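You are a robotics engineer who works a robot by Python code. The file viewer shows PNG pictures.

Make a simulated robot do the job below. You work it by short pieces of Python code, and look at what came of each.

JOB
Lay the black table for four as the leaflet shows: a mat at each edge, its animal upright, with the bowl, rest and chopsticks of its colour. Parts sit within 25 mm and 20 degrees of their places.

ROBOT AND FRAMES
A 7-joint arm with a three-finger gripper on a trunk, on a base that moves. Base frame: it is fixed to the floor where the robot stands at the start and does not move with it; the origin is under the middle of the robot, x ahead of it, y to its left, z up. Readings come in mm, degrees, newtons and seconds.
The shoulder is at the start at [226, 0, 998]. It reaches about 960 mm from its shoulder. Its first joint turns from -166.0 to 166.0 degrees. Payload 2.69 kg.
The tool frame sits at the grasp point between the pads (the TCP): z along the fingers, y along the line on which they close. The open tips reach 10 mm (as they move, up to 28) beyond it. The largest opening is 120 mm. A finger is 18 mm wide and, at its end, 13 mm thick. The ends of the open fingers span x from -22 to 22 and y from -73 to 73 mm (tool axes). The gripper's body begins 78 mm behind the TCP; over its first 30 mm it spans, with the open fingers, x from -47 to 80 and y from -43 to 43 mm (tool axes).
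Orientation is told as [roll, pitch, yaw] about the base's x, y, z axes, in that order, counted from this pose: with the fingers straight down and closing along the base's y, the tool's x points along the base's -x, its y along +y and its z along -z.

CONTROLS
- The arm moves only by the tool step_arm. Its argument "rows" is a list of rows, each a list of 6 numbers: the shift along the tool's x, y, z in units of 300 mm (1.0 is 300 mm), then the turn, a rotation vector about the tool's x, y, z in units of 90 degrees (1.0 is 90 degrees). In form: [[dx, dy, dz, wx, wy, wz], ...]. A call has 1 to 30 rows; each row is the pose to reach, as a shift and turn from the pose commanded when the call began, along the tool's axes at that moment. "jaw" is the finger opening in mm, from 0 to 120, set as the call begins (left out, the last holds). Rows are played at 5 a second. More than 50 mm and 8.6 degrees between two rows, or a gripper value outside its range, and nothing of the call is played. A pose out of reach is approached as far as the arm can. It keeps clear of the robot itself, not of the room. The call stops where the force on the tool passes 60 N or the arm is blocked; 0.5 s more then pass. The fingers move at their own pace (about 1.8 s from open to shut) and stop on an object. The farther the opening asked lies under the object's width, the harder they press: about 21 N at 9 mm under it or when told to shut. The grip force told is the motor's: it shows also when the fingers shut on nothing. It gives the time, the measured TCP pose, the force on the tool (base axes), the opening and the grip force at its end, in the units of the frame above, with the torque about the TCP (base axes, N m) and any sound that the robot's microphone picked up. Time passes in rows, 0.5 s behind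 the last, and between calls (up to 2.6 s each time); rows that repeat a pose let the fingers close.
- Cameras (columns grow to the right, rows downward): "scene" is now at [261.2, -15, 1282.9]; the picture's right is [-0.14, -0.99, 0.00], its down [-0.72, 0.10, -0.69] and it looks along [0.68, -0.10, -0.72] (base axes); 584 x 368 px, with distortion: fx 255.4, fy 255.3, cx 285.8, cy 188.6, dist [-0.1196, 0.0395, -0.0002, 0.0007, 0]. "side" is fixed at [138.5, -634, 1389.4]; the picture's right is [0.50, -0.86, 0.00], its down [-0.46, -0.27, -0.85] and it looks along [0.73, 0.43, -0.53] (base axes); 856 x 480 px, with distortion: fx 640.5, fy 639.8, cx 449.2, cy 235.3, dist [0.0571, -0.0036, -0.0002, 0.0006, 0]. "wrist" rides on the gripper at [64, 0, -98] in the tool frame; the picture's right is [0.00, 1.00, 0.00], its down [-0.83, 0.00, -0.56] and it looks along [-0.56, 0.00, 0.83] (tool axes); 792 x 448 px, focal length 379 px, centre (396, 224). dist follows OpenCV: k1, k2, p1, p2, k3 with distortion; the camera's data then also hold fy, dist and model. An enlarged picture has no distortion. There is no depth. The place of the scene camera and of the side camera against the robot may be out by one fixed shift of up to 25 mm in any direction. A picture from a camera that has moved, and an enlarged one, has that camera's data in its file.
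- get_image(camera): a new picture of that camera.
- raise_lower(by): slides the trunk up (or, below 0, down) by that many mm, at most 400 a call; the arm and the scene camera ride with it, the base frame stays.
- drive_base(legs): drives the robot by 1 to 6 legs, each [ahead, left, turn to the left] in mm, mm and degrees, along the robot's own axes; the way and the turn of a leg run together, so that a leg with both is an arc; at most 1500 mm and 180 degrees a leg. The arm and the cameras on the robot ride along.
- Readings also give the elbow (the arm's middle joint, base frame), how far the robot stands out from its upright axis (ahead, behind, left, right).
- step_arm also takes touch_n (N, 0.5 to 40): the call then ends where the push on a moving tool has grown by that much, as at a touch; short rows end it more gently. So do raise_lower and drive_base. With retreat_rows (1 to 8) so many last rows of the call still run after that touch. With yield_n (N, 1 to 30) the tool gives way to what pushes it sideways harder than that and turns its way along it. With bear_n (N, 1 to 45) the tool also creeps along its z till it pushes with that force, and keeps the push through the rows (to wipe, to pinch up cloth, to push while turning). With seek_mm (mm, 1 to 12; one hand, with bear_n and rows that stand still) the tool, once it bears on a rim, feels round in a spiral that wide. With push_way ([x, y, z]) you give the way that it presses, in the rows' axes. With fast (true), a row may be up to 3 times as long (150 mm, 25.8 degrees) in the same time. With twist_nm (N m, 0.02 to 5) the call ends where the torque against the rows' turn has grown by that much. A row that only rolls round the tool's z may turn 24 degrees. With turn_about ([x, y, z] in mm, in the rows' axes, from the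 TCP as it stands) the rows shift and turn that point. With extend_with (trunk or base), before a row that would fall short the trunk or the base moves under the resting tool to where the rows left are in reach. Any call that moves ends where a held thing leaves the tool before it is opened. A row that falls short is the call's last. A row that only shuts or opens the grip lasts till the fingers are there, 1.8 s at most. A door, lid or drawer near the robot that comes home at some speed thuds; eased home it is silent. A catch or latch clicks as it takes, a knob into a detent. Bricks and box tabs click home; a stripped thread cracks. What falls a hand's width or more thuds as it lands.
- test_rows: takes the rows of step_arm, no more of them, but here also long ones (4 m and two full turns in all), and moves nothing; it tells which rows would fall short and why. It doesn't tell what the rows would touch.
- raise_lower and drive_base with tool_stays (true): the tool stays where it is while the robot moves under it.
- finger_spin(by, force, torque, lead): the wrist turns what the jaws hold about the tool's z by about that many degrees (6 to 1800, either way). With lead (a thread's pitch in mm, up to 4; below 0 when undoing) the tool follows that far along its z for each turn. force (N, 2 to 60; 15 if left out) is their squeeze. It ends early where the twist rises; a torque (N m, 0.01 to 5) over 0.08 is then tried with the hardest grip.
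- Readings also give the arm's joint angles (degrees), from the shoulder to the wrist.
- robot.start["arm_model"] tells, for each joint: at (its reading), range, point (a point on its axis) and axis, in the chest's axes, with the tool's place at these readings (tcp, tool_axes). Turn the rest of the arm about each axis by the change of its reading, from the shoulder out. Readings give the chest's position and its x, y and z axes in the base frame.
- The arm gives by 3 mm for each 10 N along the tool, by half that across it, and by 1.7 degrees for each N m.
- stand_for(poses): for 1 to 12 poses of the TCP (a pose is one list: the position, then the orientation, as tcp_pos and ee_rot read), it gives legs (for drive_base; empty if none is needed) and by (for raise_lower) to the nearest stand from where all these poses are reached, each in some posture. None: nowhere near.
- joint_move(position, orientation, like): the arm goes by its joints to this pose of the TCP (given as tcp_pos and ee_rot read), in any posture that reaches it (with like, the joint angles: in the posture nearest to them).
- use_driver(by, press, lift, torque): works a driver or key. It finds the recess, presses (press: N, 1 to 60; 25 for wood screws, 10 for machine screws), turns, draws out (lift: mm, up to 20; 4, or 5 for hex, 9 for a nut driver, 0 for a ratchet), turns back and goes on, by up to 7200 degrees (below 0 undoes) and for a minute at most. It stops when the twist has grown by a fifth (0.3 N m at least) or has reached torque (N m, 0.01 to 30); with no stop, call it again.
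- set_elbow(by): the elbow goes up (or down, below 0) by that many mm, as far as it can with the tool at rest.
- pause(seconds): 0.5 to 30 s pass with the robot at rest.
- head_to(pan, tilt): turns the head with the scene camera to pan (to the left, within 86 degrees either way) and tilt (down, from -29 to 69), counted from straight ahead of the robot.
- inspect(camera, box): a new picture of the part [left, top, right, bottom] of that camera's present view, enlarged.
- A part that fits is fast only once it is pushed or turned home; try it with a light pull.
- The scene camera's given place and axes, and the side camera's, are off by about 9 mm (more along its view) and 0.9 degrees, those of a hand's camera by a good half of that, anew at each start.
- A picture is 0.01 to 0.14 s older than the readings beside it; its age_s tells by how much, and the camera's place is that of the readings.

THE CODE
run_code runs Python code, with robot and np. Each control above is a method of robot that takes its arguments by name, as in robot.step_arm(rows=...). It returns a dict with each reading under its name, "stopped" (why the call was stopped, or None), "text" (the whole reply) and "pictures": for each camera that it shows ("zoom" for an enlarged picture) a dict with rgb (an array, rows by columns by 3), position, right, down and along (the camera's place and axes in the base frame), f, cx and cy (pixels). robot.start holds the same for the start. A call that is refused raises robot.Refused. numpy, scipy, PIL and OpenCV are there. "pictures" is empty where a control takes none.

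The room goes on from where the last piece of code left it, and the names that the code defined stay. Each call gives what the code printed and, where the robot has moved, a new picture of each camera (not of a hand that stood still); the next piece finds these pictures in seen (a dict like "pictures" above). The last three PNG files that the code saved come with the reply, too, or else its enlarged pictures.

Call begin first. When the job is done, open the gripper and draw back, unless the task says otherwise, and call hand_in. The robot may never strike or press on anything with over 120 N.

Request:
begin()

```text
The code runs in /workdir/runs/start0.
clock: 0.0
tcp_pos: [547.7, 138.6, 1001.4]
ee_rot: [-0.1, 0.0, -0.1]
force: [-0.2, 0.9, 0.1]
torque: [-0.01, 0.0, 0.02]
opening: 119.9
finger_force: 0.0
joint angles: [37.8, 101.7, -57.0, 119.4, -61.9, 111.4, -89.5]
elbow: [520.2, -188.6, 1090.0]
trunk travel left (down, up): [-575.0, 38.0]
robot x, y, heading: [1.1, 1.1, -0.1]
stands out: [611.0, 306.0, 306.0, 306.0]
chest position: [126.4, 0.4, 997.7]
chest axes: [[1.0, 0.0, 0.0], [0.0, 1.0, 0.0], [0.0, 0.0, 1.0]]
head pan, tilt: [-8.1, 46.3]
at 0 s; pictures: scene, wrist, side
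```

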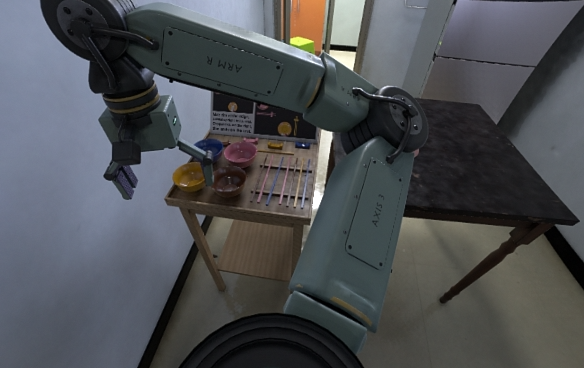

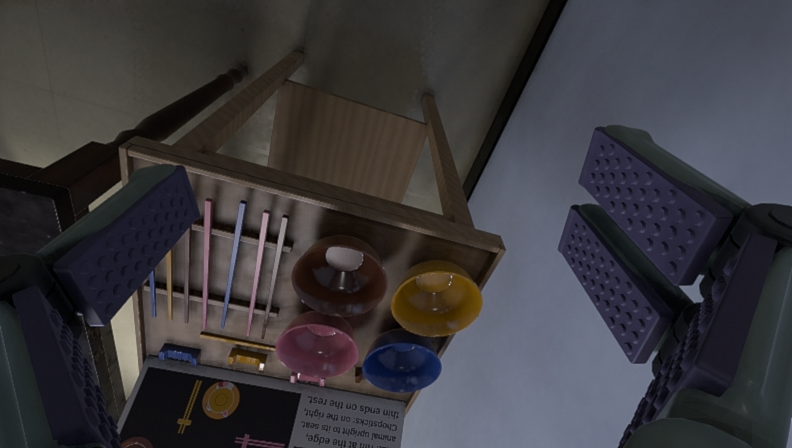

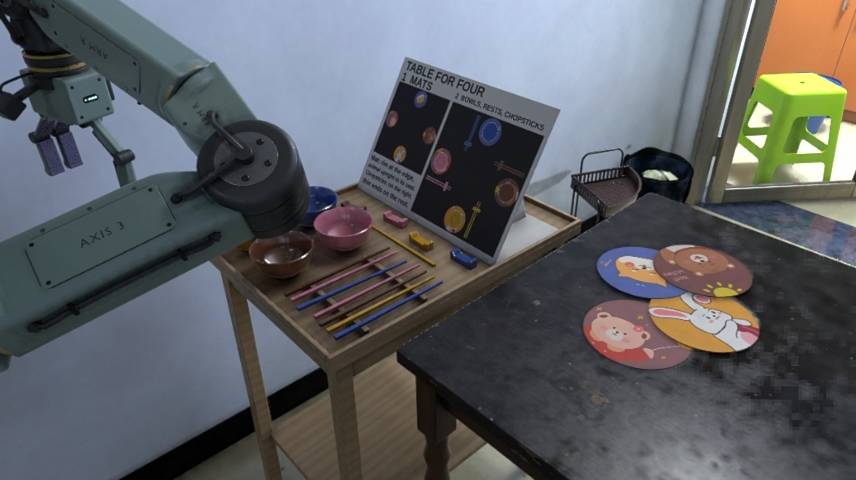

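```python
print({k:v for k,v in robot.start.items() if k not in ('pictures','text')})
r=robot.inspect(camera='side',box=[350,45,570,275])
from PIL import Image
Image.fromarray(r['pictures']['zoom']['rgb']).save('a.png')
r=robot.inspect(camera='side',box=[570,230,780,380])
Image.fromarray(r['pictures']['zoom']['rgb']).save('b.png')
r=robot.inspect(camera='side',box=[220,170,500,370])
Image.fromarray(r['pictures']['zoom']['rgb']).save('c.png')
print({k:v for k,v in r['pictures']['zoom'].items() if k!='rgb'}, r['pictures']['zoom']['rgb'].shape)
```

```text
{'stopped': None, 'clock': 0.0, 'tcp_pos': [547.7, 138.6, 1001.4], 'ee_rot': [-0.1, 0.0, -0.1], 'force': [-0.2, 0.9, 0.1], 'torque': [-0.01, 0.0, 0.02], 'opening': 119.9, 'finger_force': 0.0, 'joint angles': [37.8, 101.7, -57.0, 119.4, -61.9, 111.4, -89.5], 'elbow': [520.2, -188.6, 1090.0], 'trunk travel left (down, up)': [-575.0, 38.0], 'robot x, y, heading': [1.1, 1.1, -0.1], 'stands out': [611.0, 306.0, 306.0, 306.0], 'chest position': [126.4, 0.4, 997.7], 'chest axes': [[1.0, 0.0, 0.0], [0.0, 1.0, 0.0], [0.0, 0.0, 1.0]], 'head pan, tilt': [-8.1, 46.3], 'arm_model': {'at': [37.81, 101.7, -56.97, 119.35, -61.89, 111.44, -89.52], 'range': [[-164.0, 164.0], [-66.0, 124.0], [-147.0, 147.0], [2.0, 147.0], [-164.0, 164.0], [-115.0, 115.0], [-172.0, 172.0]], 'point': [[100.0, 0.0, 100.0], [100.0, 0.0, 0.0], [183.6, -64.8, 21.9], [393.6, -190.3, 91.9], [423.9, -89.0, 149.5], [422.1, 138.9, 239.0], [422.1, 138.9, 169.0]], 'axis': [[0.0, 0.0, -1.0], [-0.613, -0.79, 0.0], [0.7736, -0.6003, 0.2028], [-0.4685, -0.3263, 0.821], [-0.0074, 0.9307, 0.3657], [-1.0, -0.008, 0.0002], [-0.0002, 0.0002, -1.0]], 'slides': [False, False, False, False, False, False, False], 'tcp': [422.0, 138.9, 3.6], 'tool_axes': [[-1.0, 0.0003, 0.0002], [0.0003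, 1.0, 0.0002], [-0.0002, 0.0002, -1.0]]}}
{'position': array([ 138.5, -634. , 1389.4]), 'right': array([ 0.503 , -0.8643,  0.    ]), 'down': array([-0.4594, -0.2674, -0.847 ]), 'along': array([ 0.7321,  0.4261, -0.5316]), 'f': 1536.4, 'cx': 640.1, 'cy': 156.4, 'age_s': 0.033} (479, 856, 3)
at 0 s; pictures: a.png, b.png, c.png
```

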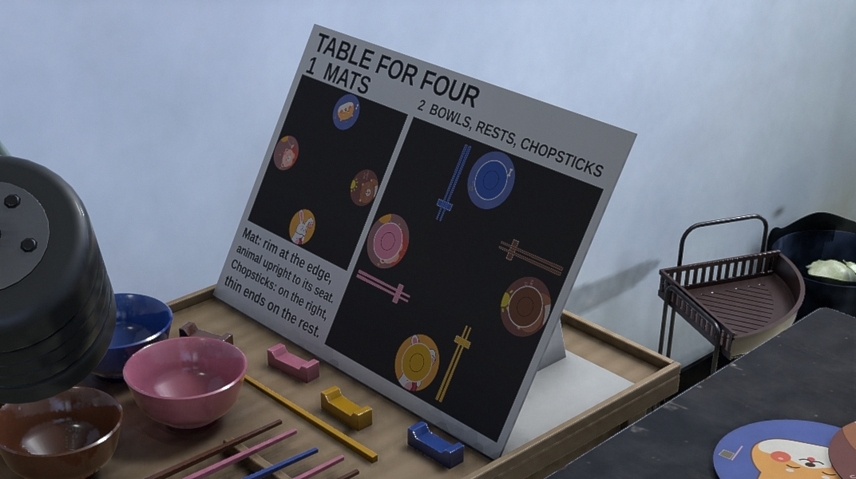

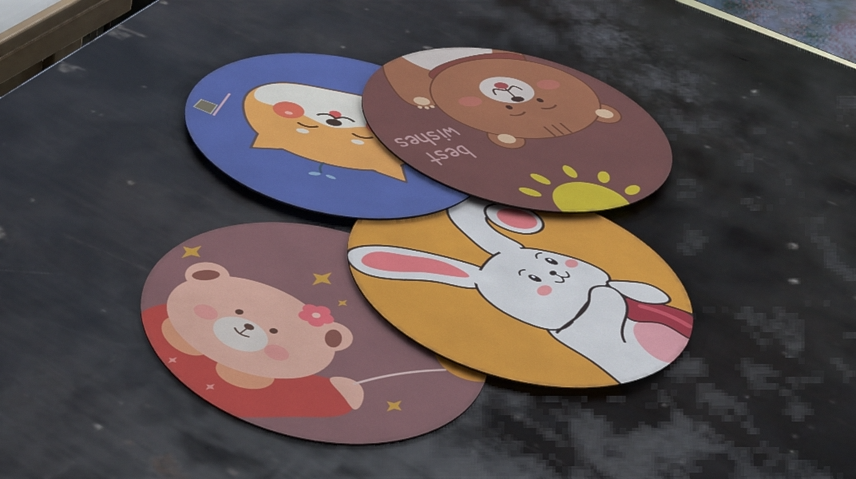

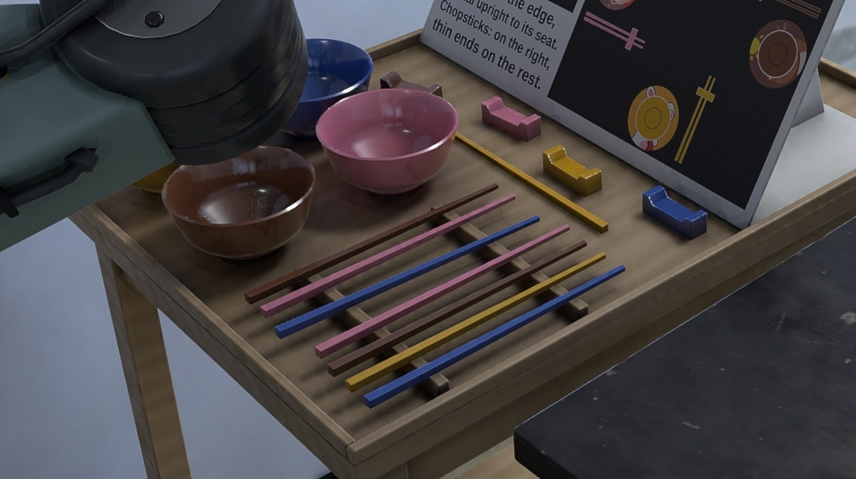

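```python
def zoom(cam,box,name):
    r=robot.inspect(camera=cam,box=box)
    p=r['pictures']['zoom']
    Image.fromarray(p['rgb']).save(name)
    return p
z1=zoom('side',[360,70,470,200],'a.png')
z2=zoom('side',[410,95,555,260],'b.png')
z3=zoom('scene',[160,80,330,230],'c.png')
for k,p in robot.start['pictures'].items(): print(k,{a:b for a,b in p.items() if a!='rgb'})
```

```text
scene {'position': array([ 261.2,  -15. , 1282.9]), 'right': array([-0.1414, -0.99  ,  0.    ]), 'down': array([-0.7158,  0.1023, -0.6907]), 'along': array([ 0.6838, -0.0977, -0.7231]), 'f': 255.4, 'cx': 285.8, 'cy': 188.6, 'fy': 255.3, 'dist': array([-0.1196,  0.0395, -0.0002,  0.0007,  0.    ]), 'model': 'radial', 'age_s': 0.031}
wrist {'position': array([ 485.1,  138. , 1099.5]), 'right': array([-3.8e-03,  1.0e+00,  2.0e-04]), 'down': array([0.8309, 0.003 , 0.5564]), 'along': array([ 0.5564,  0.0023, -0.8309]), 'f': 378.8, 'cx': 396.0, 'cy': 224.0, 'age_s': 0.022}
side {'position': array([ 138.5, -634. , 1389.4]), 'right': array([ 0.503 , -0.8643,  0.    ]), 'down': array([-0.4594, -0.2674, -0.847 ]), 'along': array([ 0.7321,  0.4261, -0.5316]), 'f': 640.5, 'cx': 449.2, 'cy': 235.3, 'fy': 639.8, 'dist': array([ 0.0571, -0.0036, -0.0002,  0.0006,  0.    ]), 'model': 'radial', 'age_s': 0.033}
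at 0 s; pictures: a.png, b.png, c.png
```

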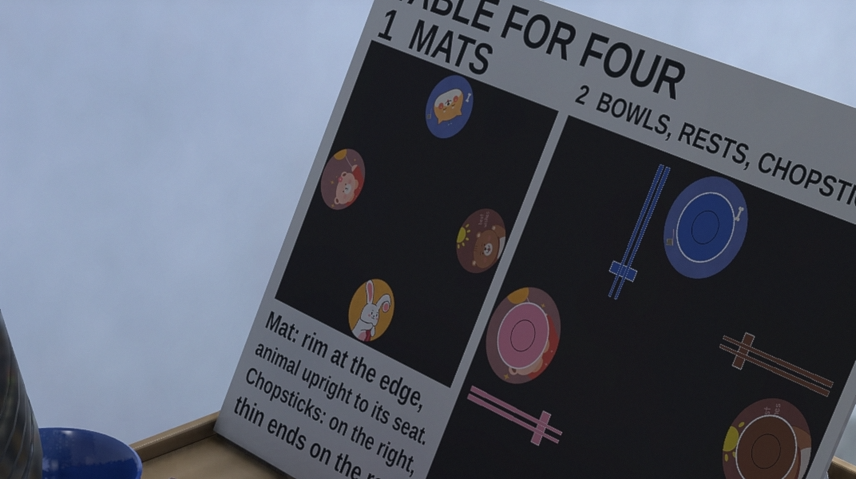

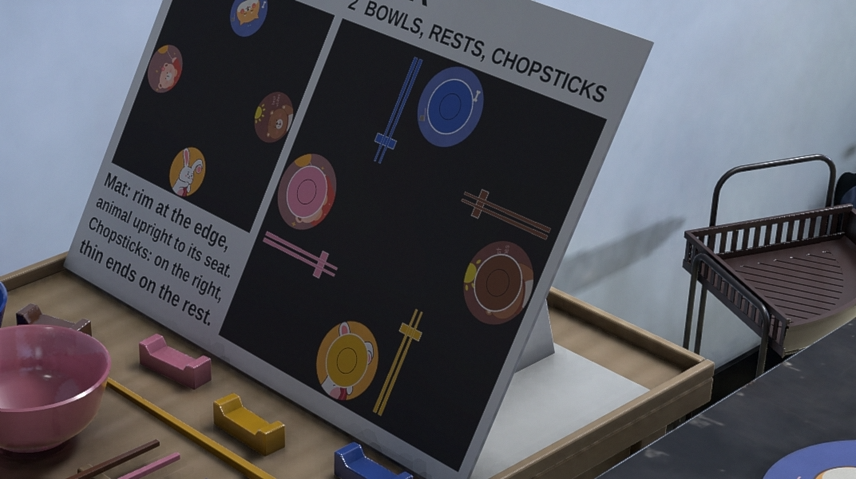

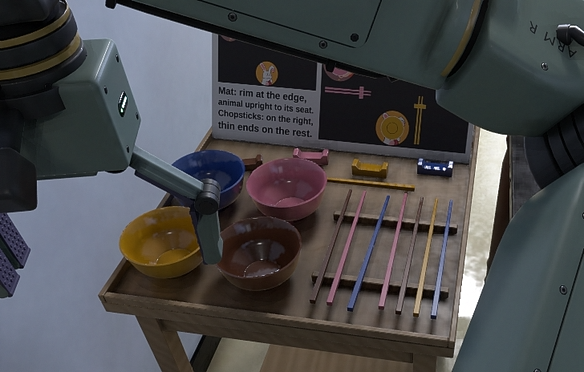

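```python
import cv2, pickle, os
from scipy.spatial.transform import Rotation as Rot
np.set_printoptions(precision=1,suppress=True,linewidth=160)
R0=np.diag([-1.,1,-1])
def Rof(rpy): return Rot.from_euler('xyz',rpy,degrees=True).as_matrix()@R0
def rpyof(R): return Rot.from_matrix(R@R0.T).as_euler('xyz',degrees=True)
def Kof(p): return np.array([[p['f'],0,p['cx']],[0,p.get('fy',p['f']),p['cy']],[0,0,1.]])
def Cof(p):
    M=np.array([p['right'],p['down'],p['along']],float)
    u,s,vt=np.linalg.svd(M); return u@vt
def ray(p,uv):
    uv=np.array(uv,float).reshape(-1,1,2)
    d=np.array(p['dist'],float) if 'dist' in p else np.zeros(5)
    n=cv2.undistortPointsIter(uv,Kof(p),d,None,None,(cv2.TERM_CRITERIA_COUNT|cv2.TERM_CRITERIA_EPS,50,1e-9)).reshape(-1,2)
    v=np.c_[n,np.ones(len(n))]@Cof(p)
    return v/np.linalg.norm(v,axis=1)[:,None]
def onz(p,uv,z):
    v=ray(p,uv); o=np.array(p['position'],float)
    P=o+v*((z-o[2])/v[:,2])[:,None]
    return P[0] if np.ndim(uv)==1 else P
def proj(p,P):
    P2=np.array(P,float).reshape(-1,3)
    c=(P2-np.array(p['position']))@Cof(p).T
    d=np.array(p['dist'],float) if 'dist' in p else np.zeros(5)
    uv=cv2.projectPoints(c,np.zeros(3),np.zeros(3),Kof(p),d)[0].reshape(-1,2)
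    return uv[0] if np.ndim(P)==1 else uv
def tri(obs):
    A=np.zeros((3,3));b=np.zeros(3);L=[]
    for p,uv in obs:
        v=ray(p,uv)[0];o=np.array(p['position'],float);M=np.eye(3)-np.outer(v,v);A+=M;b+=M@o;L.append((M,o))
    X=np.linalg.solve(A,b)
    return X,[round(float(np.linalg.norm(M@(X-o))),1) for M,o in L]
def save(p,name,s=1,gain=1.0):
    im=p['rgb'] if isinstance(p,dict) else p
    if gain!=1.0: im=(255*(im/255.)**(1/gain)).astype(np.uint8)
    if s!=1: im=cv2.resize(im,None,fx=s,fy=s,interpolation=cv2.INTER_CUBIC)
    Image.fromarray(im).save(name)
def pic(cam): return robot.get_image(camera=cam)['pictures'][cam]
S0=robot.start['pictures']
print(tri([(S0['scene'],(164,201)),(S0['wrist'],(503,238))]))
print(tri([(S0['scene'],(311,216)),(S0['wrist'],(121,143)),(S0['side'],(329,361))]))
r=robot.head_to(pan=-45,tilt=40)
print(r['text'])
sc1=pic('scene'); save(sc1,'a.png',2,1.3)
r=robot.head_to(pan=-85,tilt=45)
sc2=pic('scene'); save(sc2,'b.png',2,1.3)
r=robot.head_to(pan=70,tilt=45)
sc3=pic('scene'); save(sc3,'c.png',2,1.3)
```

```text
(array([690.5, 229.2, 823.3]), [8.0, 8.0])
(array([ 641.8, -137.7,  748.1]), [13.7, 14.7, 3.7])
clock: 1.4
tcp_pos: [547.7, 138.6, 1001.4]
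ee_rot: [-0.1, 0.0, -0.1]
force: [-0.6, 0.8, 0.0]
torque: [0.0, -0.02, 0.04]
opening: 119.9
finger_force: 0.2
joint angles: [37.8, 101.7, -57.0, 119.4, -61.9, 111.4, -89.5]
elbow: [520.2, -188.6, 1090.0]
trunk travel left (down, up): [-575.0, 38.0]
robot x, y, heading: [1.1, 1.1, -0.1]
stands out: [611.0, 306.0, 306.0, 306.0]
chest position: [126.4, 0.4, 997.7]
chest axes: [[1.0, 0.0, 0.0], [0.0, 1.0, 0.0], [0.0, 0.0, 1.0]]
head pan, tilt: [-45.0, 39.9]
at 6 s; pictures: scene, wrist, side, a.png, b.png, c.png
```

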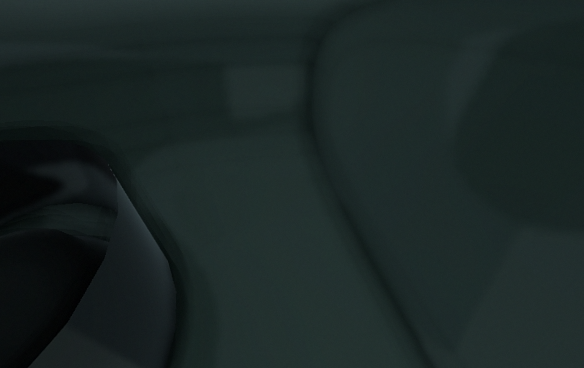

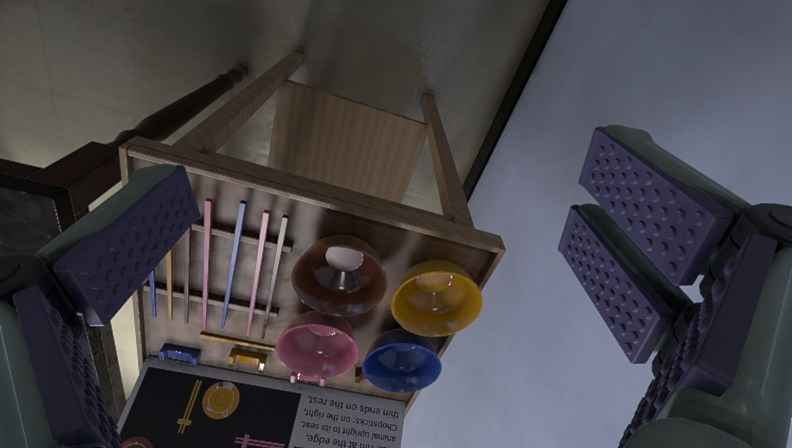

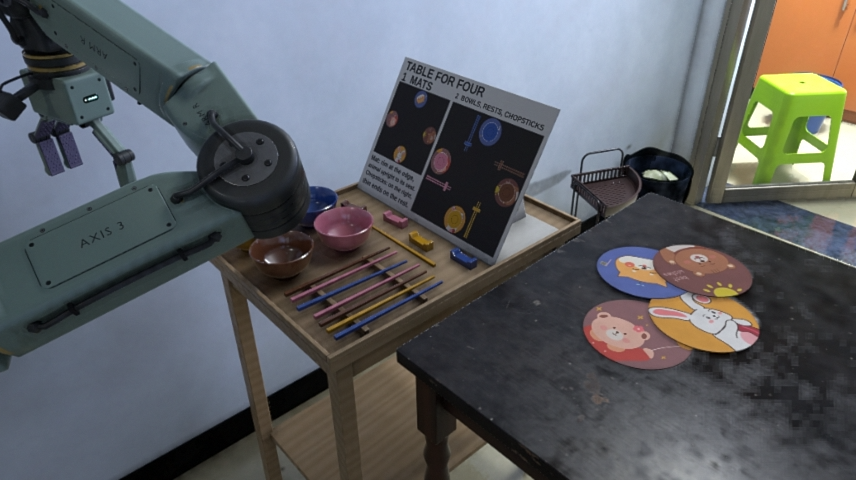

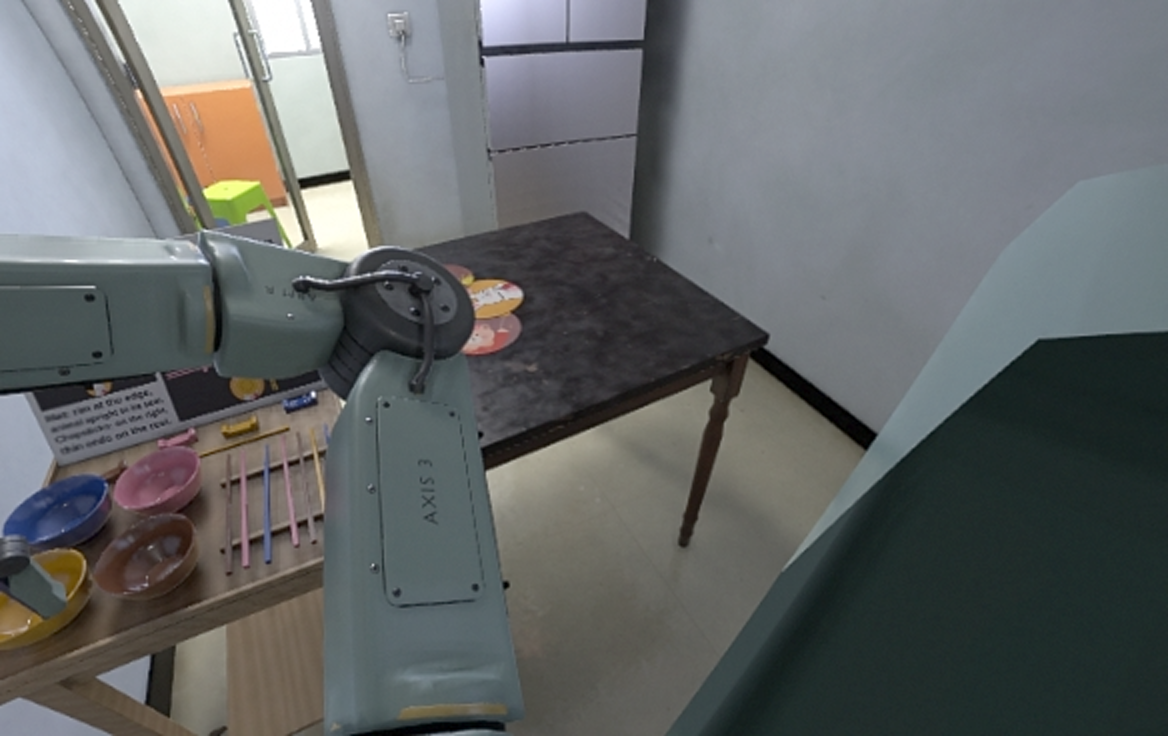

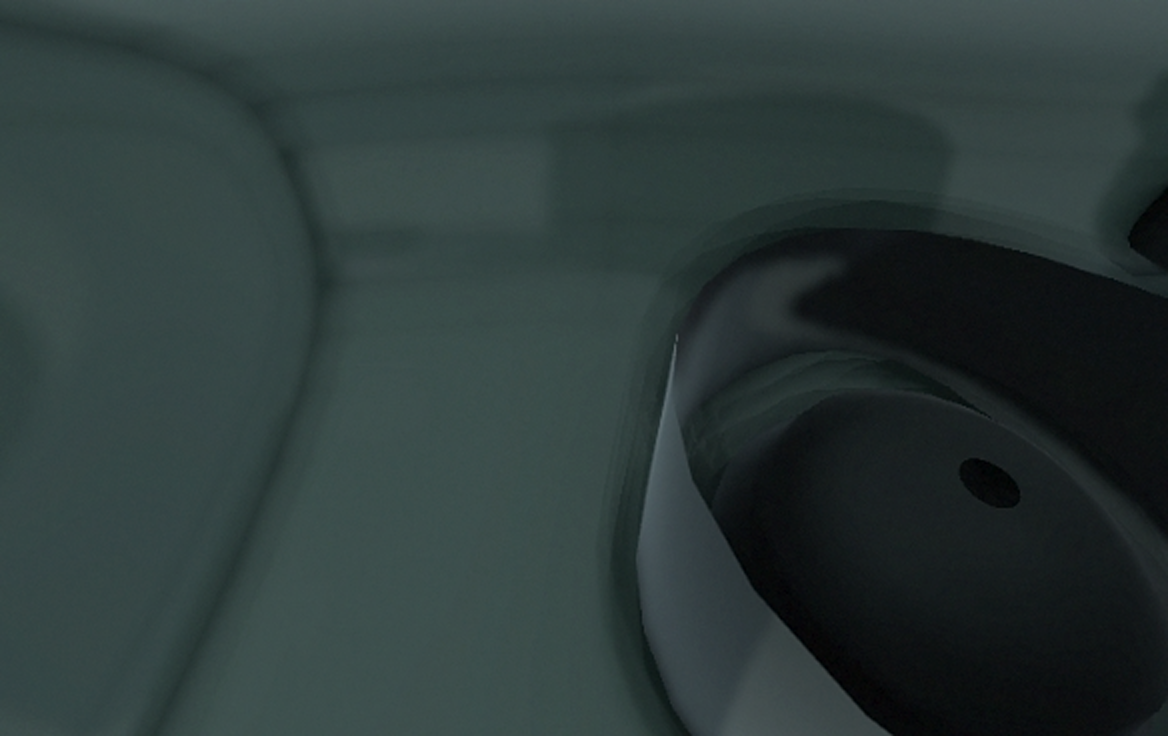

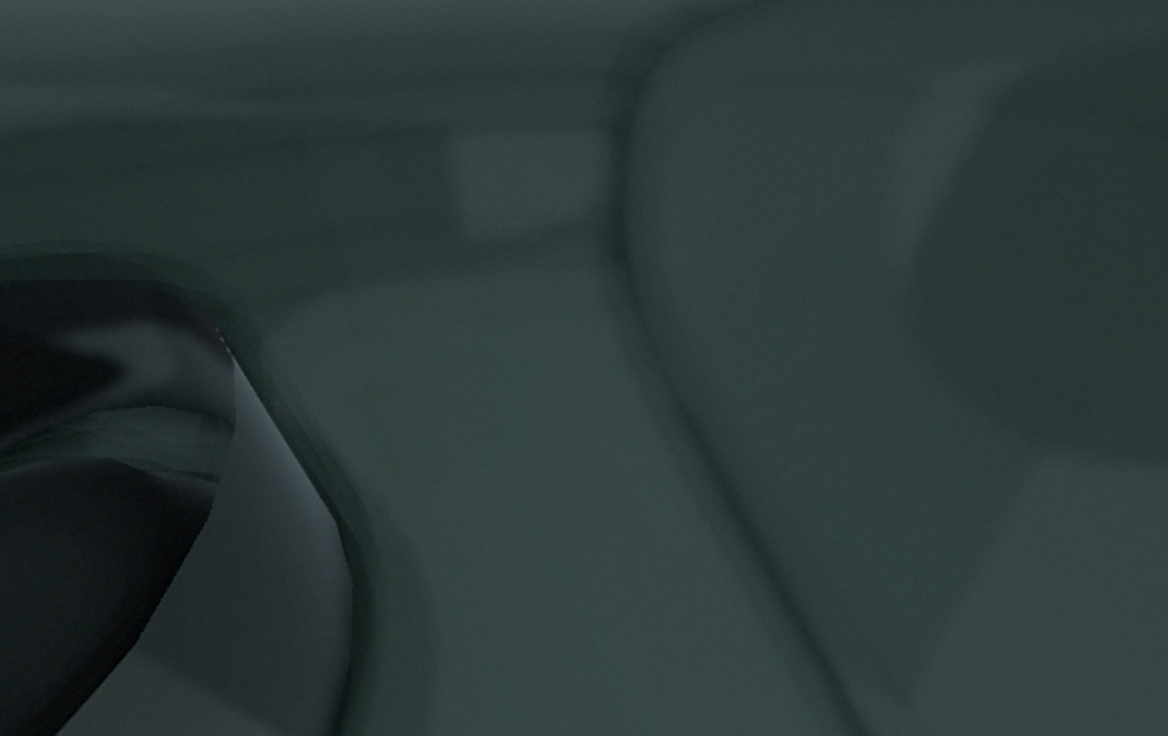

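```python
r=robot.head_to(pan=-30,tilt=42)
sd=S0['side']
print('stain',tri([(sc1,(532/2,366/2)),(sd,(600,398))]))
print('nr corner', tri([(sc1,(768/2,333/2)),(S0['scene'],(583,222))]))
for z in (730,750,770):
    print(z,'NL',onz(sd,(398,350),z),'FL',onz(sd,(653,193),z),'NR',onz(sc1,(768/2,333/2),z),'FR',onz(sc1,(584/2,211/2),z))
    print('  mats',onz(sd,[(640,333),(704,320),(640,272),(703,271)],z))
print('leg foot',onz(sc1,(683/2,546/2),0))
print('wall right',onz(sc1,[(760/2,365/2),(865/2,450/2)],0))
print('wall left',onz(S0['scene'],[(150,367),(200,235)],0))
print('trolley feet',onz(S0['wrist'],[(428,95),(300,52),(240,70)],0))
print('trolley',onz(sd,[(329,361),(583,221),(215,262)],760), onz(S0['scene'],[(164,201),(311,216)],760))
```

```text
stain (array([ 752.8, -502.9,  764.7]), [0.3, 0.3])
nr corner (array([ 527.5, -902.5,  743. ]), [3.4, 3.4])
730 NL [ 727.1 -202.3  730. ] FL [1414.9 -397.9  730. ] NR [ 538.  -926.2  730. ] FR [ 1217.7 -1111.    730. ]
  mats [[ 948.8 -504.4  730. ]
 [1031.1 -581.9  730. ]
 [1110.5 -458.   730. ]
 [1169.2 -551.9  730. ]]
750 NL [ 709.2 -215.4  750. ] FL [1376.2 -405.1  750. ] NR [ 527.3 -896.3  750. ] FR [ 1183.  -1074.6   750. ]
  mats [[ 924.3 -508.3  750. ]
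 [1004.1 -583.5  750. ]
 [1081.1 -463.3  750. ]
 [1137.9 -554.4  750. ]]
770 NL [ 691.4 -228.5  770. ] FL [1337.5 -412.2  770. ] NR [ 516.7 -866.4  770. ] FR [ 1148.2 -1038.1   770. ]
  mats [[ 899.7 -512.2  770. ]
 [ 977.  -585.1  770. ]
 [1051.6 -468.7  770. ]
 [1106.6 -556.9  770. ]]
leg foot [ 571.8 -867.1    0. ]
wall right [[  837.2 -1781.3     0. ]
 [  327.6 -1619.1     0. ]]
wall left [[ 491.   552.     0. ]
 [1165.3  376.9    0. ]]
trolley feet [[ 779.4  230.4    0. ]
 [ 667.8 -118.2    0. ]
 [ 714.1 -289.2    0. ]]
trolley [[ 633.2 -150.8  760. ]
 [1178.4 -324.7  760. ]
 [ 727.5  175.5  760. ]] [[ 756.3  256.3  760. ]
 [ 649.9 -136.   760. ]]
at 8 s; pictures: scene, wrist, side
```

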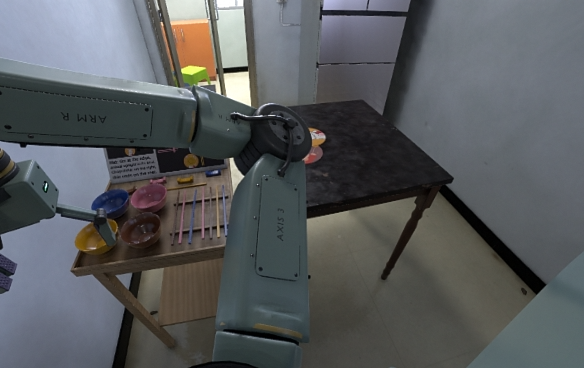

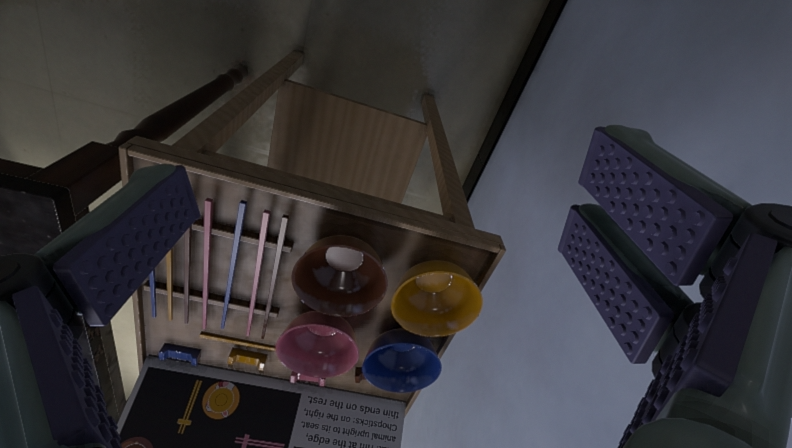

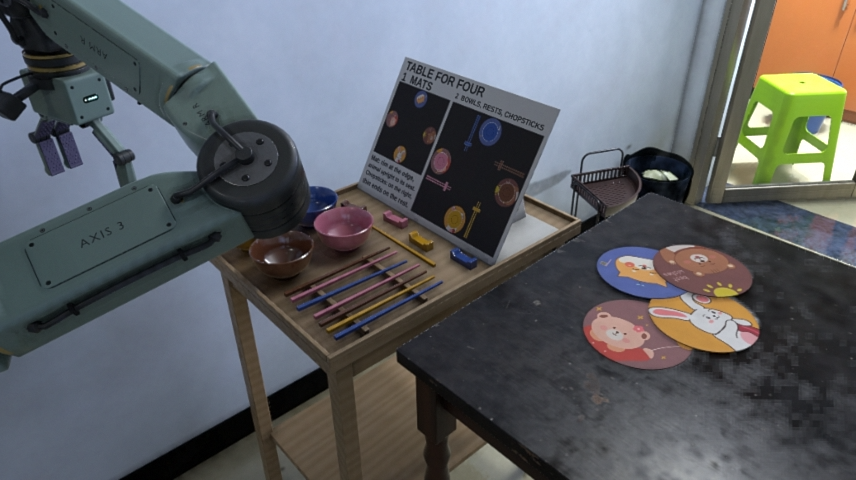

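```python
zA=zoom('side',[400,95,560,262],'a.png')
def rectify(pics_obs,corners_uv,p,N=1000,pad=0):
    H=cv2.getPerspectiveTransform(np.float32(corners_uv),np.float32([[pad,pad],[N+pad,pad],[N+pad,N+pad],[pad,N+pad]]))
    return H
# fine tiles for a mosaic
tiles=[]
for y in (45,100,155,210):
    for x in (350,450):
        r=robot.inspect(camera='side',box=[x,y,x+120,y+67]); tiles.append(r['pictures']['zoom'])
print([(t['f'],t['cx'],t['cy'],t['rgb'].shape) for t in tiles])
F=3000.
def mosaic(tiles,F,cx,cy,W,H):
    out=np.zeros((H,W,3),np.uint8)
    for t in tiles:
        s=F/t['f']; A=np.array([[s,0,cx-s*t['cx']],[0,s,cy-s*t['cy']]])
        w=cv2.warpAffine(t['rgb'],A,(W,H),flags=cv2.INTER_AREA); m=cv2.warpAffine(np.full(t['rgb'].shape[:2],255,np.uint8),A,(W,H))==255
        out[m]=w[m]
    return out
mo=mosaic(tiles,F,470,900,1040,1100); save(mo,'b.png',1,1.3)
```

```text
[(4582.6, 707.4, 1357.5, (479, 856, 3)), (4588.9, -5.5, 1358.5, (479, 856, 3)), (4576.2, 707.5, 965.6, (479, 856, 3)), (4579.4, -5.4, 965.9, (479, 856, 3)), (4573.1, 707.6, 573.6, (479, 856, 3)), (4575.1, -5.6, 573.8, (479, 856, 3)), (4573.1, 707.6, 180.9, (479, 856, 3)), (4575.1, -5.6, 180.6, (479, 856, 3))]
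at 8 s; pictures: a.png, b.png
```

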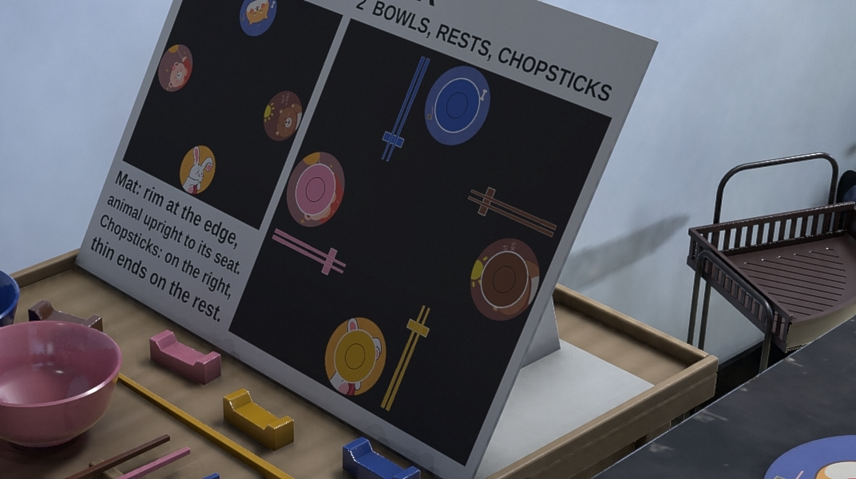

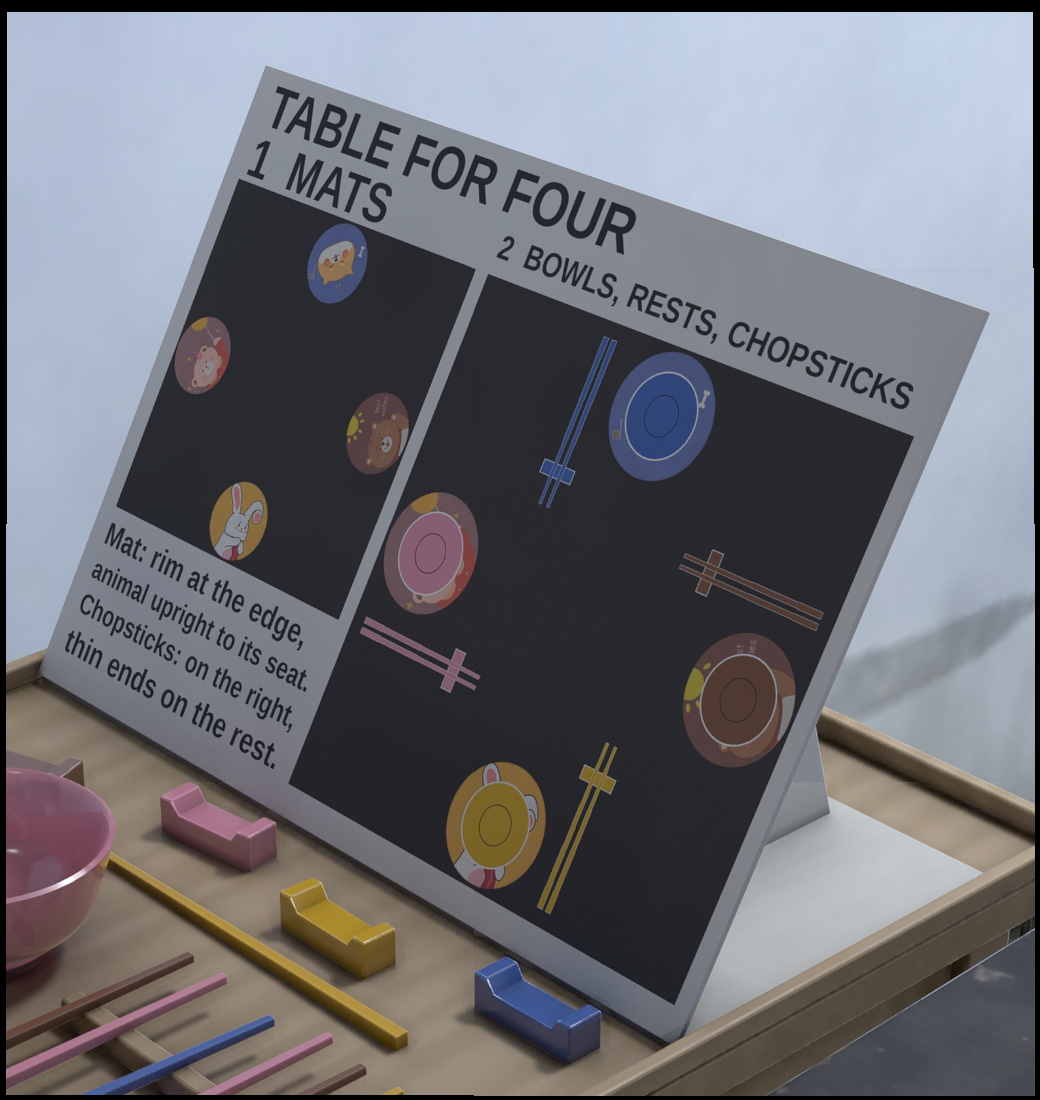

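```python
mo2=mosaic(tiles,4500.,705,1350,1560,1650)
def rect(im,c,N,pad=30):
    H=cv2.getPerspectiveTransform(np.float32(c),np.float32([[pad,pad],[N+pad,pad],[N+pad,N+pad],[pad,N+pad]]))
    return cv2.warpPerspective(im,H,(N+2*pad,N+2*pad),flags=cv2.INTER_CUBIC)
P2=rect(mo2,np.array([(488,273.5),(913.5,436),(675,1005),(289,783)])*1.5,1050)
P1=rect(mo2,np.array([(239,179),(475.5,269),(339,619),(117,506)])*1.5,1050)
save(P1,'a.png',1,1.5);save(P2,'b.png',1,1.5)
```

```text
at 8 s; pictures: a.png, b.png
```

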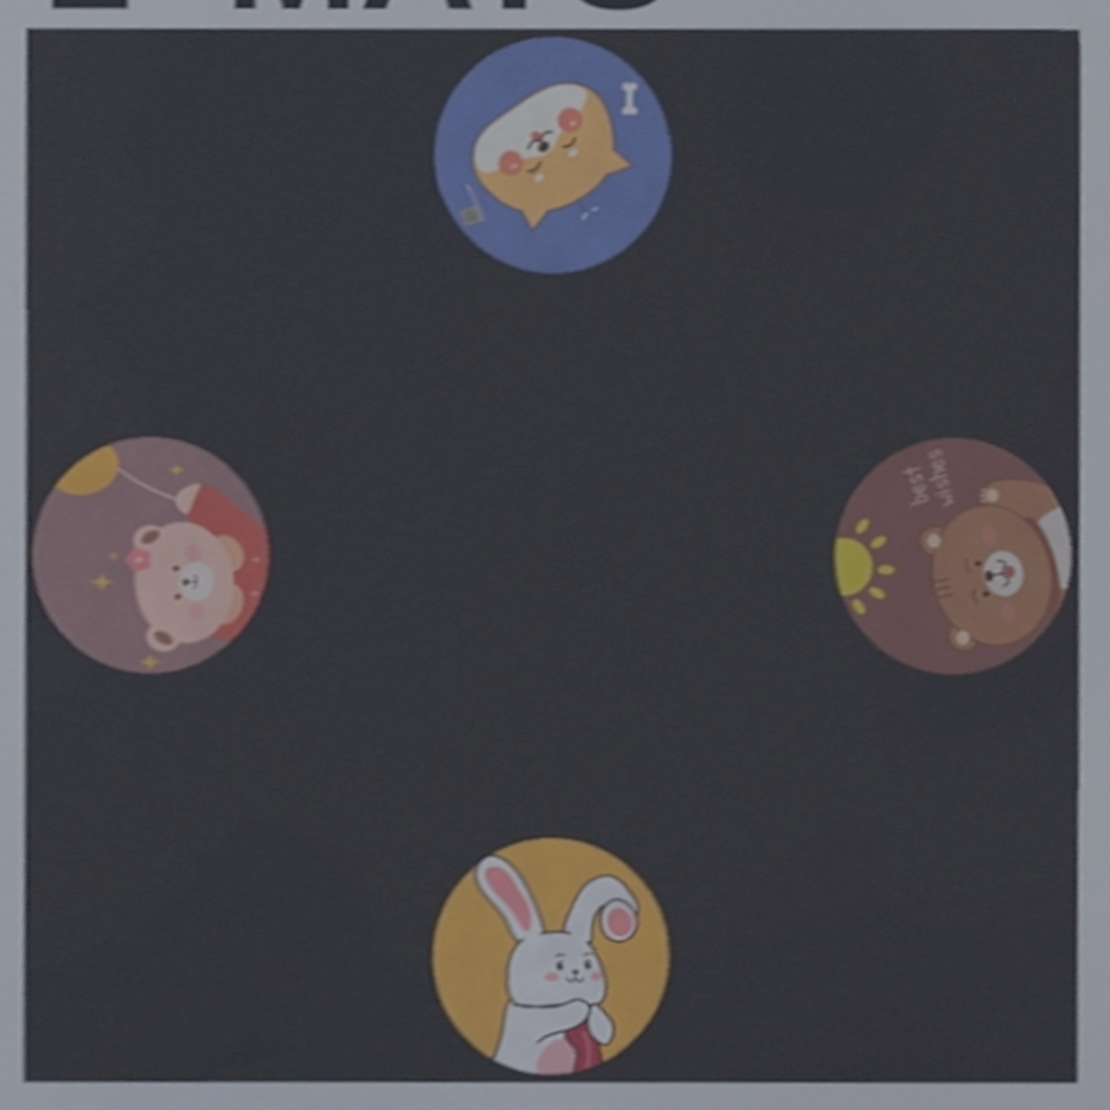

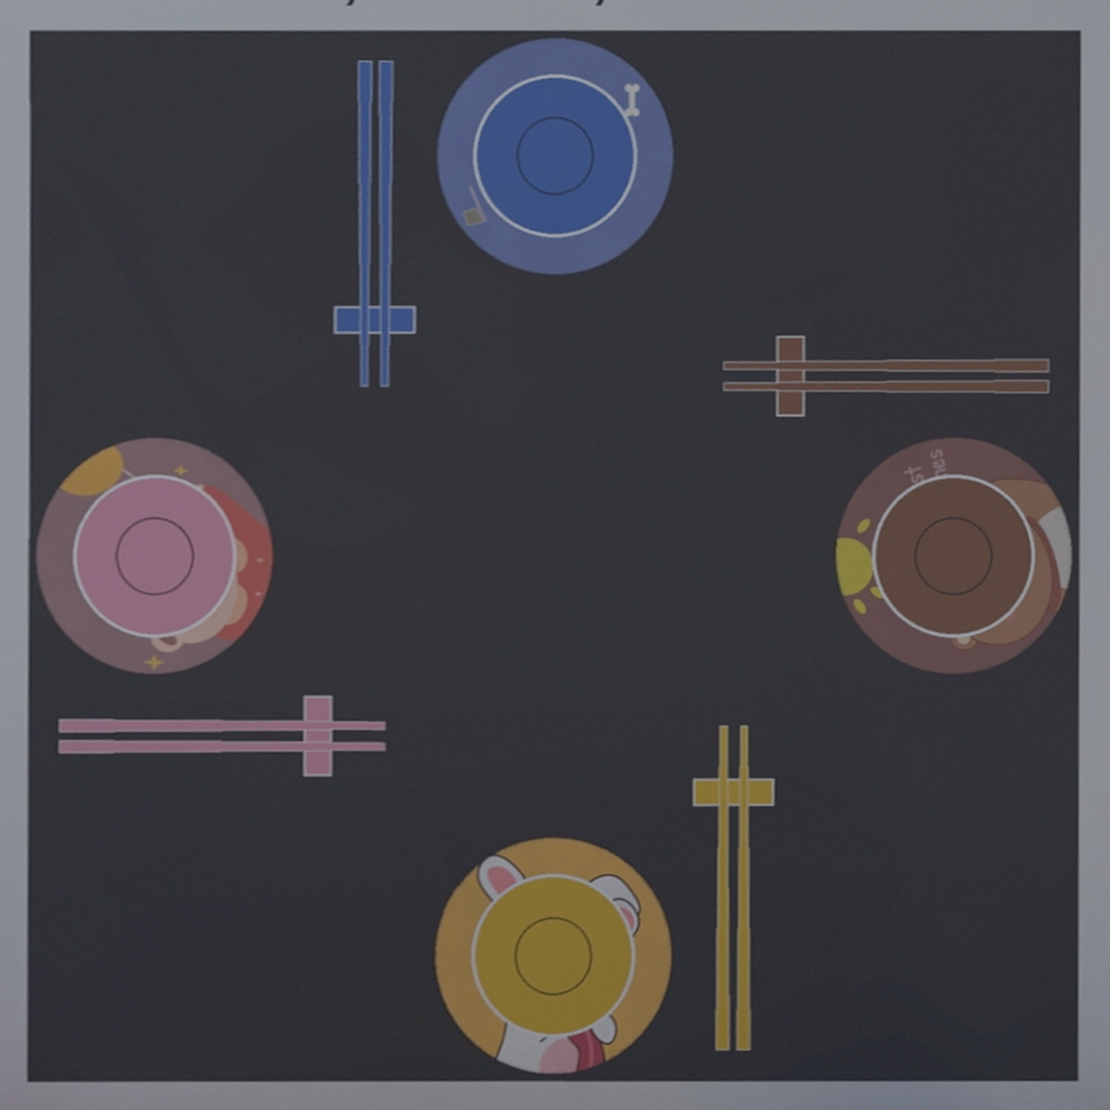

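```python
TH=np.radians(-15.3); TC=np.array([950.,-648.]); TZ=750.
def T2B(u,v,z=None):
    c,s=np.cos(TH),np.sin(TH); p=TC+np.array([c*u-s*v,s*u+c*v])
    return p if z is None else np.r_[p,z]
def B2T(P):
    P=np.array(P,float); c,s=np.cos(TH),np.sin(TH); d=P[...,:2]-TC
    return np.stack([c*d[...,0]+s*d[...,1],-s*d[...,0]+c*d[...,1]],-1)
def ortho(p,u0,v0,half,z,res=0.5,grid=0):
    # up = +u (far), left = +v
    n=int(2*half/res); a=(np.arange(n)-n/2)*res
    V,U=np.meshgrid(v0-a,u0-a); c,s=np.cos(TH),np.sin(TH)
    P=np.stack([TC[0]+c*U-s*V,TC[1]+s*U+c*V,np.full_like(U,z)],-1).reshape(-1,3)
    cc=(P-np.array(p['position']))@Cof(p).T
    x=cc[:,0]/cc[:,2];y=cc[:,1]/cc[:,2]
    if 'dist' in p:
        k1,k2,p1,p2,k3=p['dist'];r2=x*x+y*y;g=1+k1*r2+k2*r2**2+k3*r2**3
        x,y=x*g+2*p1*x*y+p2*(r2+2*x*x),y*g+p1*(r2+2*y*y)+2*p2*x*y
    mx=(x*p['f']+p['cx']).reshape(n,n).astype(np.float32);my=(y*p.get('fy',p['f'])+p['cy']).reshape(n,n).astype(np.float32)
    mx[cc[:,2].reshape(n,n)<=0]=-10
    im=cv2.remap(p['rgb'],mx,my,cv2.INTER_CUBIC)
    return addgrid(im,u0,v0,half,res,grid) if grid else im
def addgrid(im,u0,v0,half,res,grid,gain=1.4):
    im=(255*(im/255.)**(1/gain)).astype(np.uint8); n=im.shape[0]; ov=im.copy()
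    for u in np.arange(np.ceil((u0-half)/grid)*grid,u0+half,grid):
        y=int(round(n/2+(u0-u)/res)); cv2.line(ov,(0,y),(n,y),(0,255,0),1); cv2.putText(im,'%d'%u,(2,y-2),0,0.4,(0,255,0));cv2.putText(ov,'%d'%u,(2,y-2),0,0.4,(0,255,0))
    for v in np.arange(np.ceil((v0-half)/grid)*grid,v0+half,grid):
        x=int(round(n/2+(v0-v)/res)); cv2.line(ov,(x,0),(x,n),(0,255,0),1); cv2.putText(im,'%d'%v,(x+2,12),0,0.4,(0,255,0));cv2.putText(ov,'%d'%v,(x+2,12),0,0.4,(0,255,0))
    return cv2.addWeighted(im,0.7,ov,0.3,0)
zm=robot.inspect(camera='side',box=[570,230,780,380])['pictures']['zoom']
save(ortho(zm,50,130,200,753,0.4,50),'a.png')
```

```text
at 8 s; pictures: a.png
```

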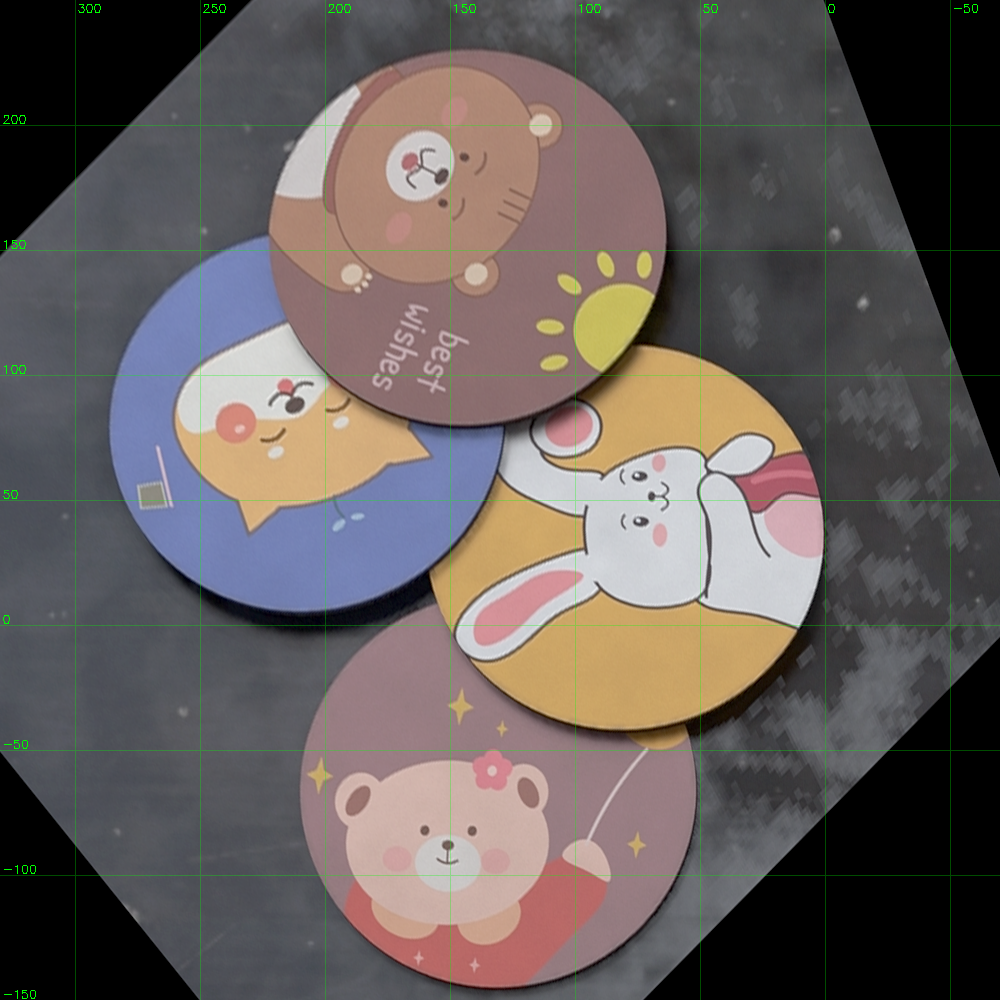

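```python
ST=dict(robot.pause(seconds=0.5))
def upd(r,show=False):
    global ST
    for k,v in r.items():
        if k!='pictures': ST[k]=v
    if r.get('stopped'): print('STOP:',r['stopped'])
    extra=[l for l in r['text'].split('\n') if any(w in l.lower() for w in ('sound','heard','short','thud','click','left the','slip'))]
    if extra: print('NOTE:',extra)
    if show: st()
    return r
def st():
    p=np.array(ST['tcp_pos']); e=ST['ee_rot']
    print('T',B2T(p),'z',p[2],'rpy',e,'Tyaw %.1f'%(e[2]-np.degrees(TH)),'F',ST['force'],'op',ST['opening'],'ff',ST['finger_force'],'q',ST['joint angles'],'elb',B2T(ST['elbow']),ST['elbow'][2])
def cur(): return np.array(ST['tcp_pos'],float),Rof(ST['ee_rot'])
def mkrows(way,mm=40,deg=8,start=None):
    p0,Rs=cur() if start is None else start
    rows=[];pa,Ra=p0,Rs
    for pb,Rb in way:
        pb=np.array(pb,float); rv=Rot.from_matrix(Rb@Ra.T).as_rotvec()
        n=max(1,int(np.ceil(max(np.linalg.norm(pb-pa)/mm,np.degrees(np.linalg.norm(rv))/deg))))
        for i in range(1,n+1):
            rows.append((pa+(pb-pa)*i/n,Rot.from_rotvec(rv*i/n).as_matrix()@Ra))
        pa,Ra=pb,Rb
    return rows
def rel(poses,p0,Rs):
    return [list(map(float,np.r_[Rs.T@(p-p0)/300,Rot.from_matrix(Rs.T@R).as_rotvec()/(np.pi/2)])) for p,R in poses]
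def run(way,mm=40,deg=8,show=False,start=None,**kw):
    p0,Rs=cur() if start is None else start
    poses=mkrows(way,mm,deg,(p0,Rs)); r=None
    while poses:
        # keep each call below 170 degrees of turn
        n=min(30,len(poses))
        while n>1 and max(np.degrees(Rot.from_matrix(Rs.T@R).magnitude()) for _,R in poses[:n])>170: n-=1
        ch,poses=poses[:n],poses[n:]
        r=upd(robot.step_arm(rows=rel(ch,p0,Rs),**kw))
        if r['stopped']: break
        p0,Rs=ch[-1]
    if show: st()
    return r
def go(p,R=None,**kw):
    return run([(p,cur()[1] if R is None else R)],**kw)
def RT(yaw,pitch=0,roll=0):
    # yaw in table frame; pitch>0 tips fingers toward -x of the yawed frame
    return Rof([roll,pitch,yaw+np.degrees(TH)])
def test(way):
    p0,Rs=cur(); r=robot.test_rows(rows=rel([(np.array(p,float),R) for p,R in way],p0,Rs)); return r['text']
def jaw(w,n=1):
    return upd(robot.step_arm(rows=[[0]*6]*n,jaw=float(w)))
print(ST.keys())
p,R=cur()
print(test([(p,Rof([0,0,-90])),(p,Rof([0,0,-170]))]))
print(test([(p,Rof([0,0,90])),(p,Rof([0,0,170]))]))
r=go([560,100,1030],Rof([0,45,0]),show=True)
save(r['pictures']['wrist'],'a.png',1,1.8)
```

```text
dict_keys(['stopped', 'text', 'clock', 'tcp_pos', 'ee_rot', 'force', 'mean force', 'torque', 'opening', 'finger_force', 'joint angles', 'elbow', 'trunk travel left (down, up)', 'robot x, y, heading', 'stands out', 'chest position', 'chest axes', 'head pan, tilt', 'pictures'])
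every row is in reach
would fall short: row 1, 2 (row 1: joint 6, 7 at its end (1 is at the shoulder); short by 1.0 mm and 5.0 degrees; another posture of the arm reaches the last pose; with extend_with the robot looks for a place from which the rows are in reach)
T [-573.3  619.9] z 1031.1 rpy [0.2, 45.1, 0.4] Tyaw 15.7 F [0.9, -0.5, 0.5] op 119.9 ff 0.0 q [39.3, 118.8, -87.1, 92.6, -21.7, 115.4, -116.3] elb [-568.7  338. ] 1170.6
Traceback (most recent call last):
  File "code8", line 55, in <module>
    save(r['pictures']['wrist'],'a.png',1,1.8)
         ~~~~~~~~~~~~~^^^^^^^^^
KeyError: 'wrist'
at 10 s; pictures: scene, wrist, side
```

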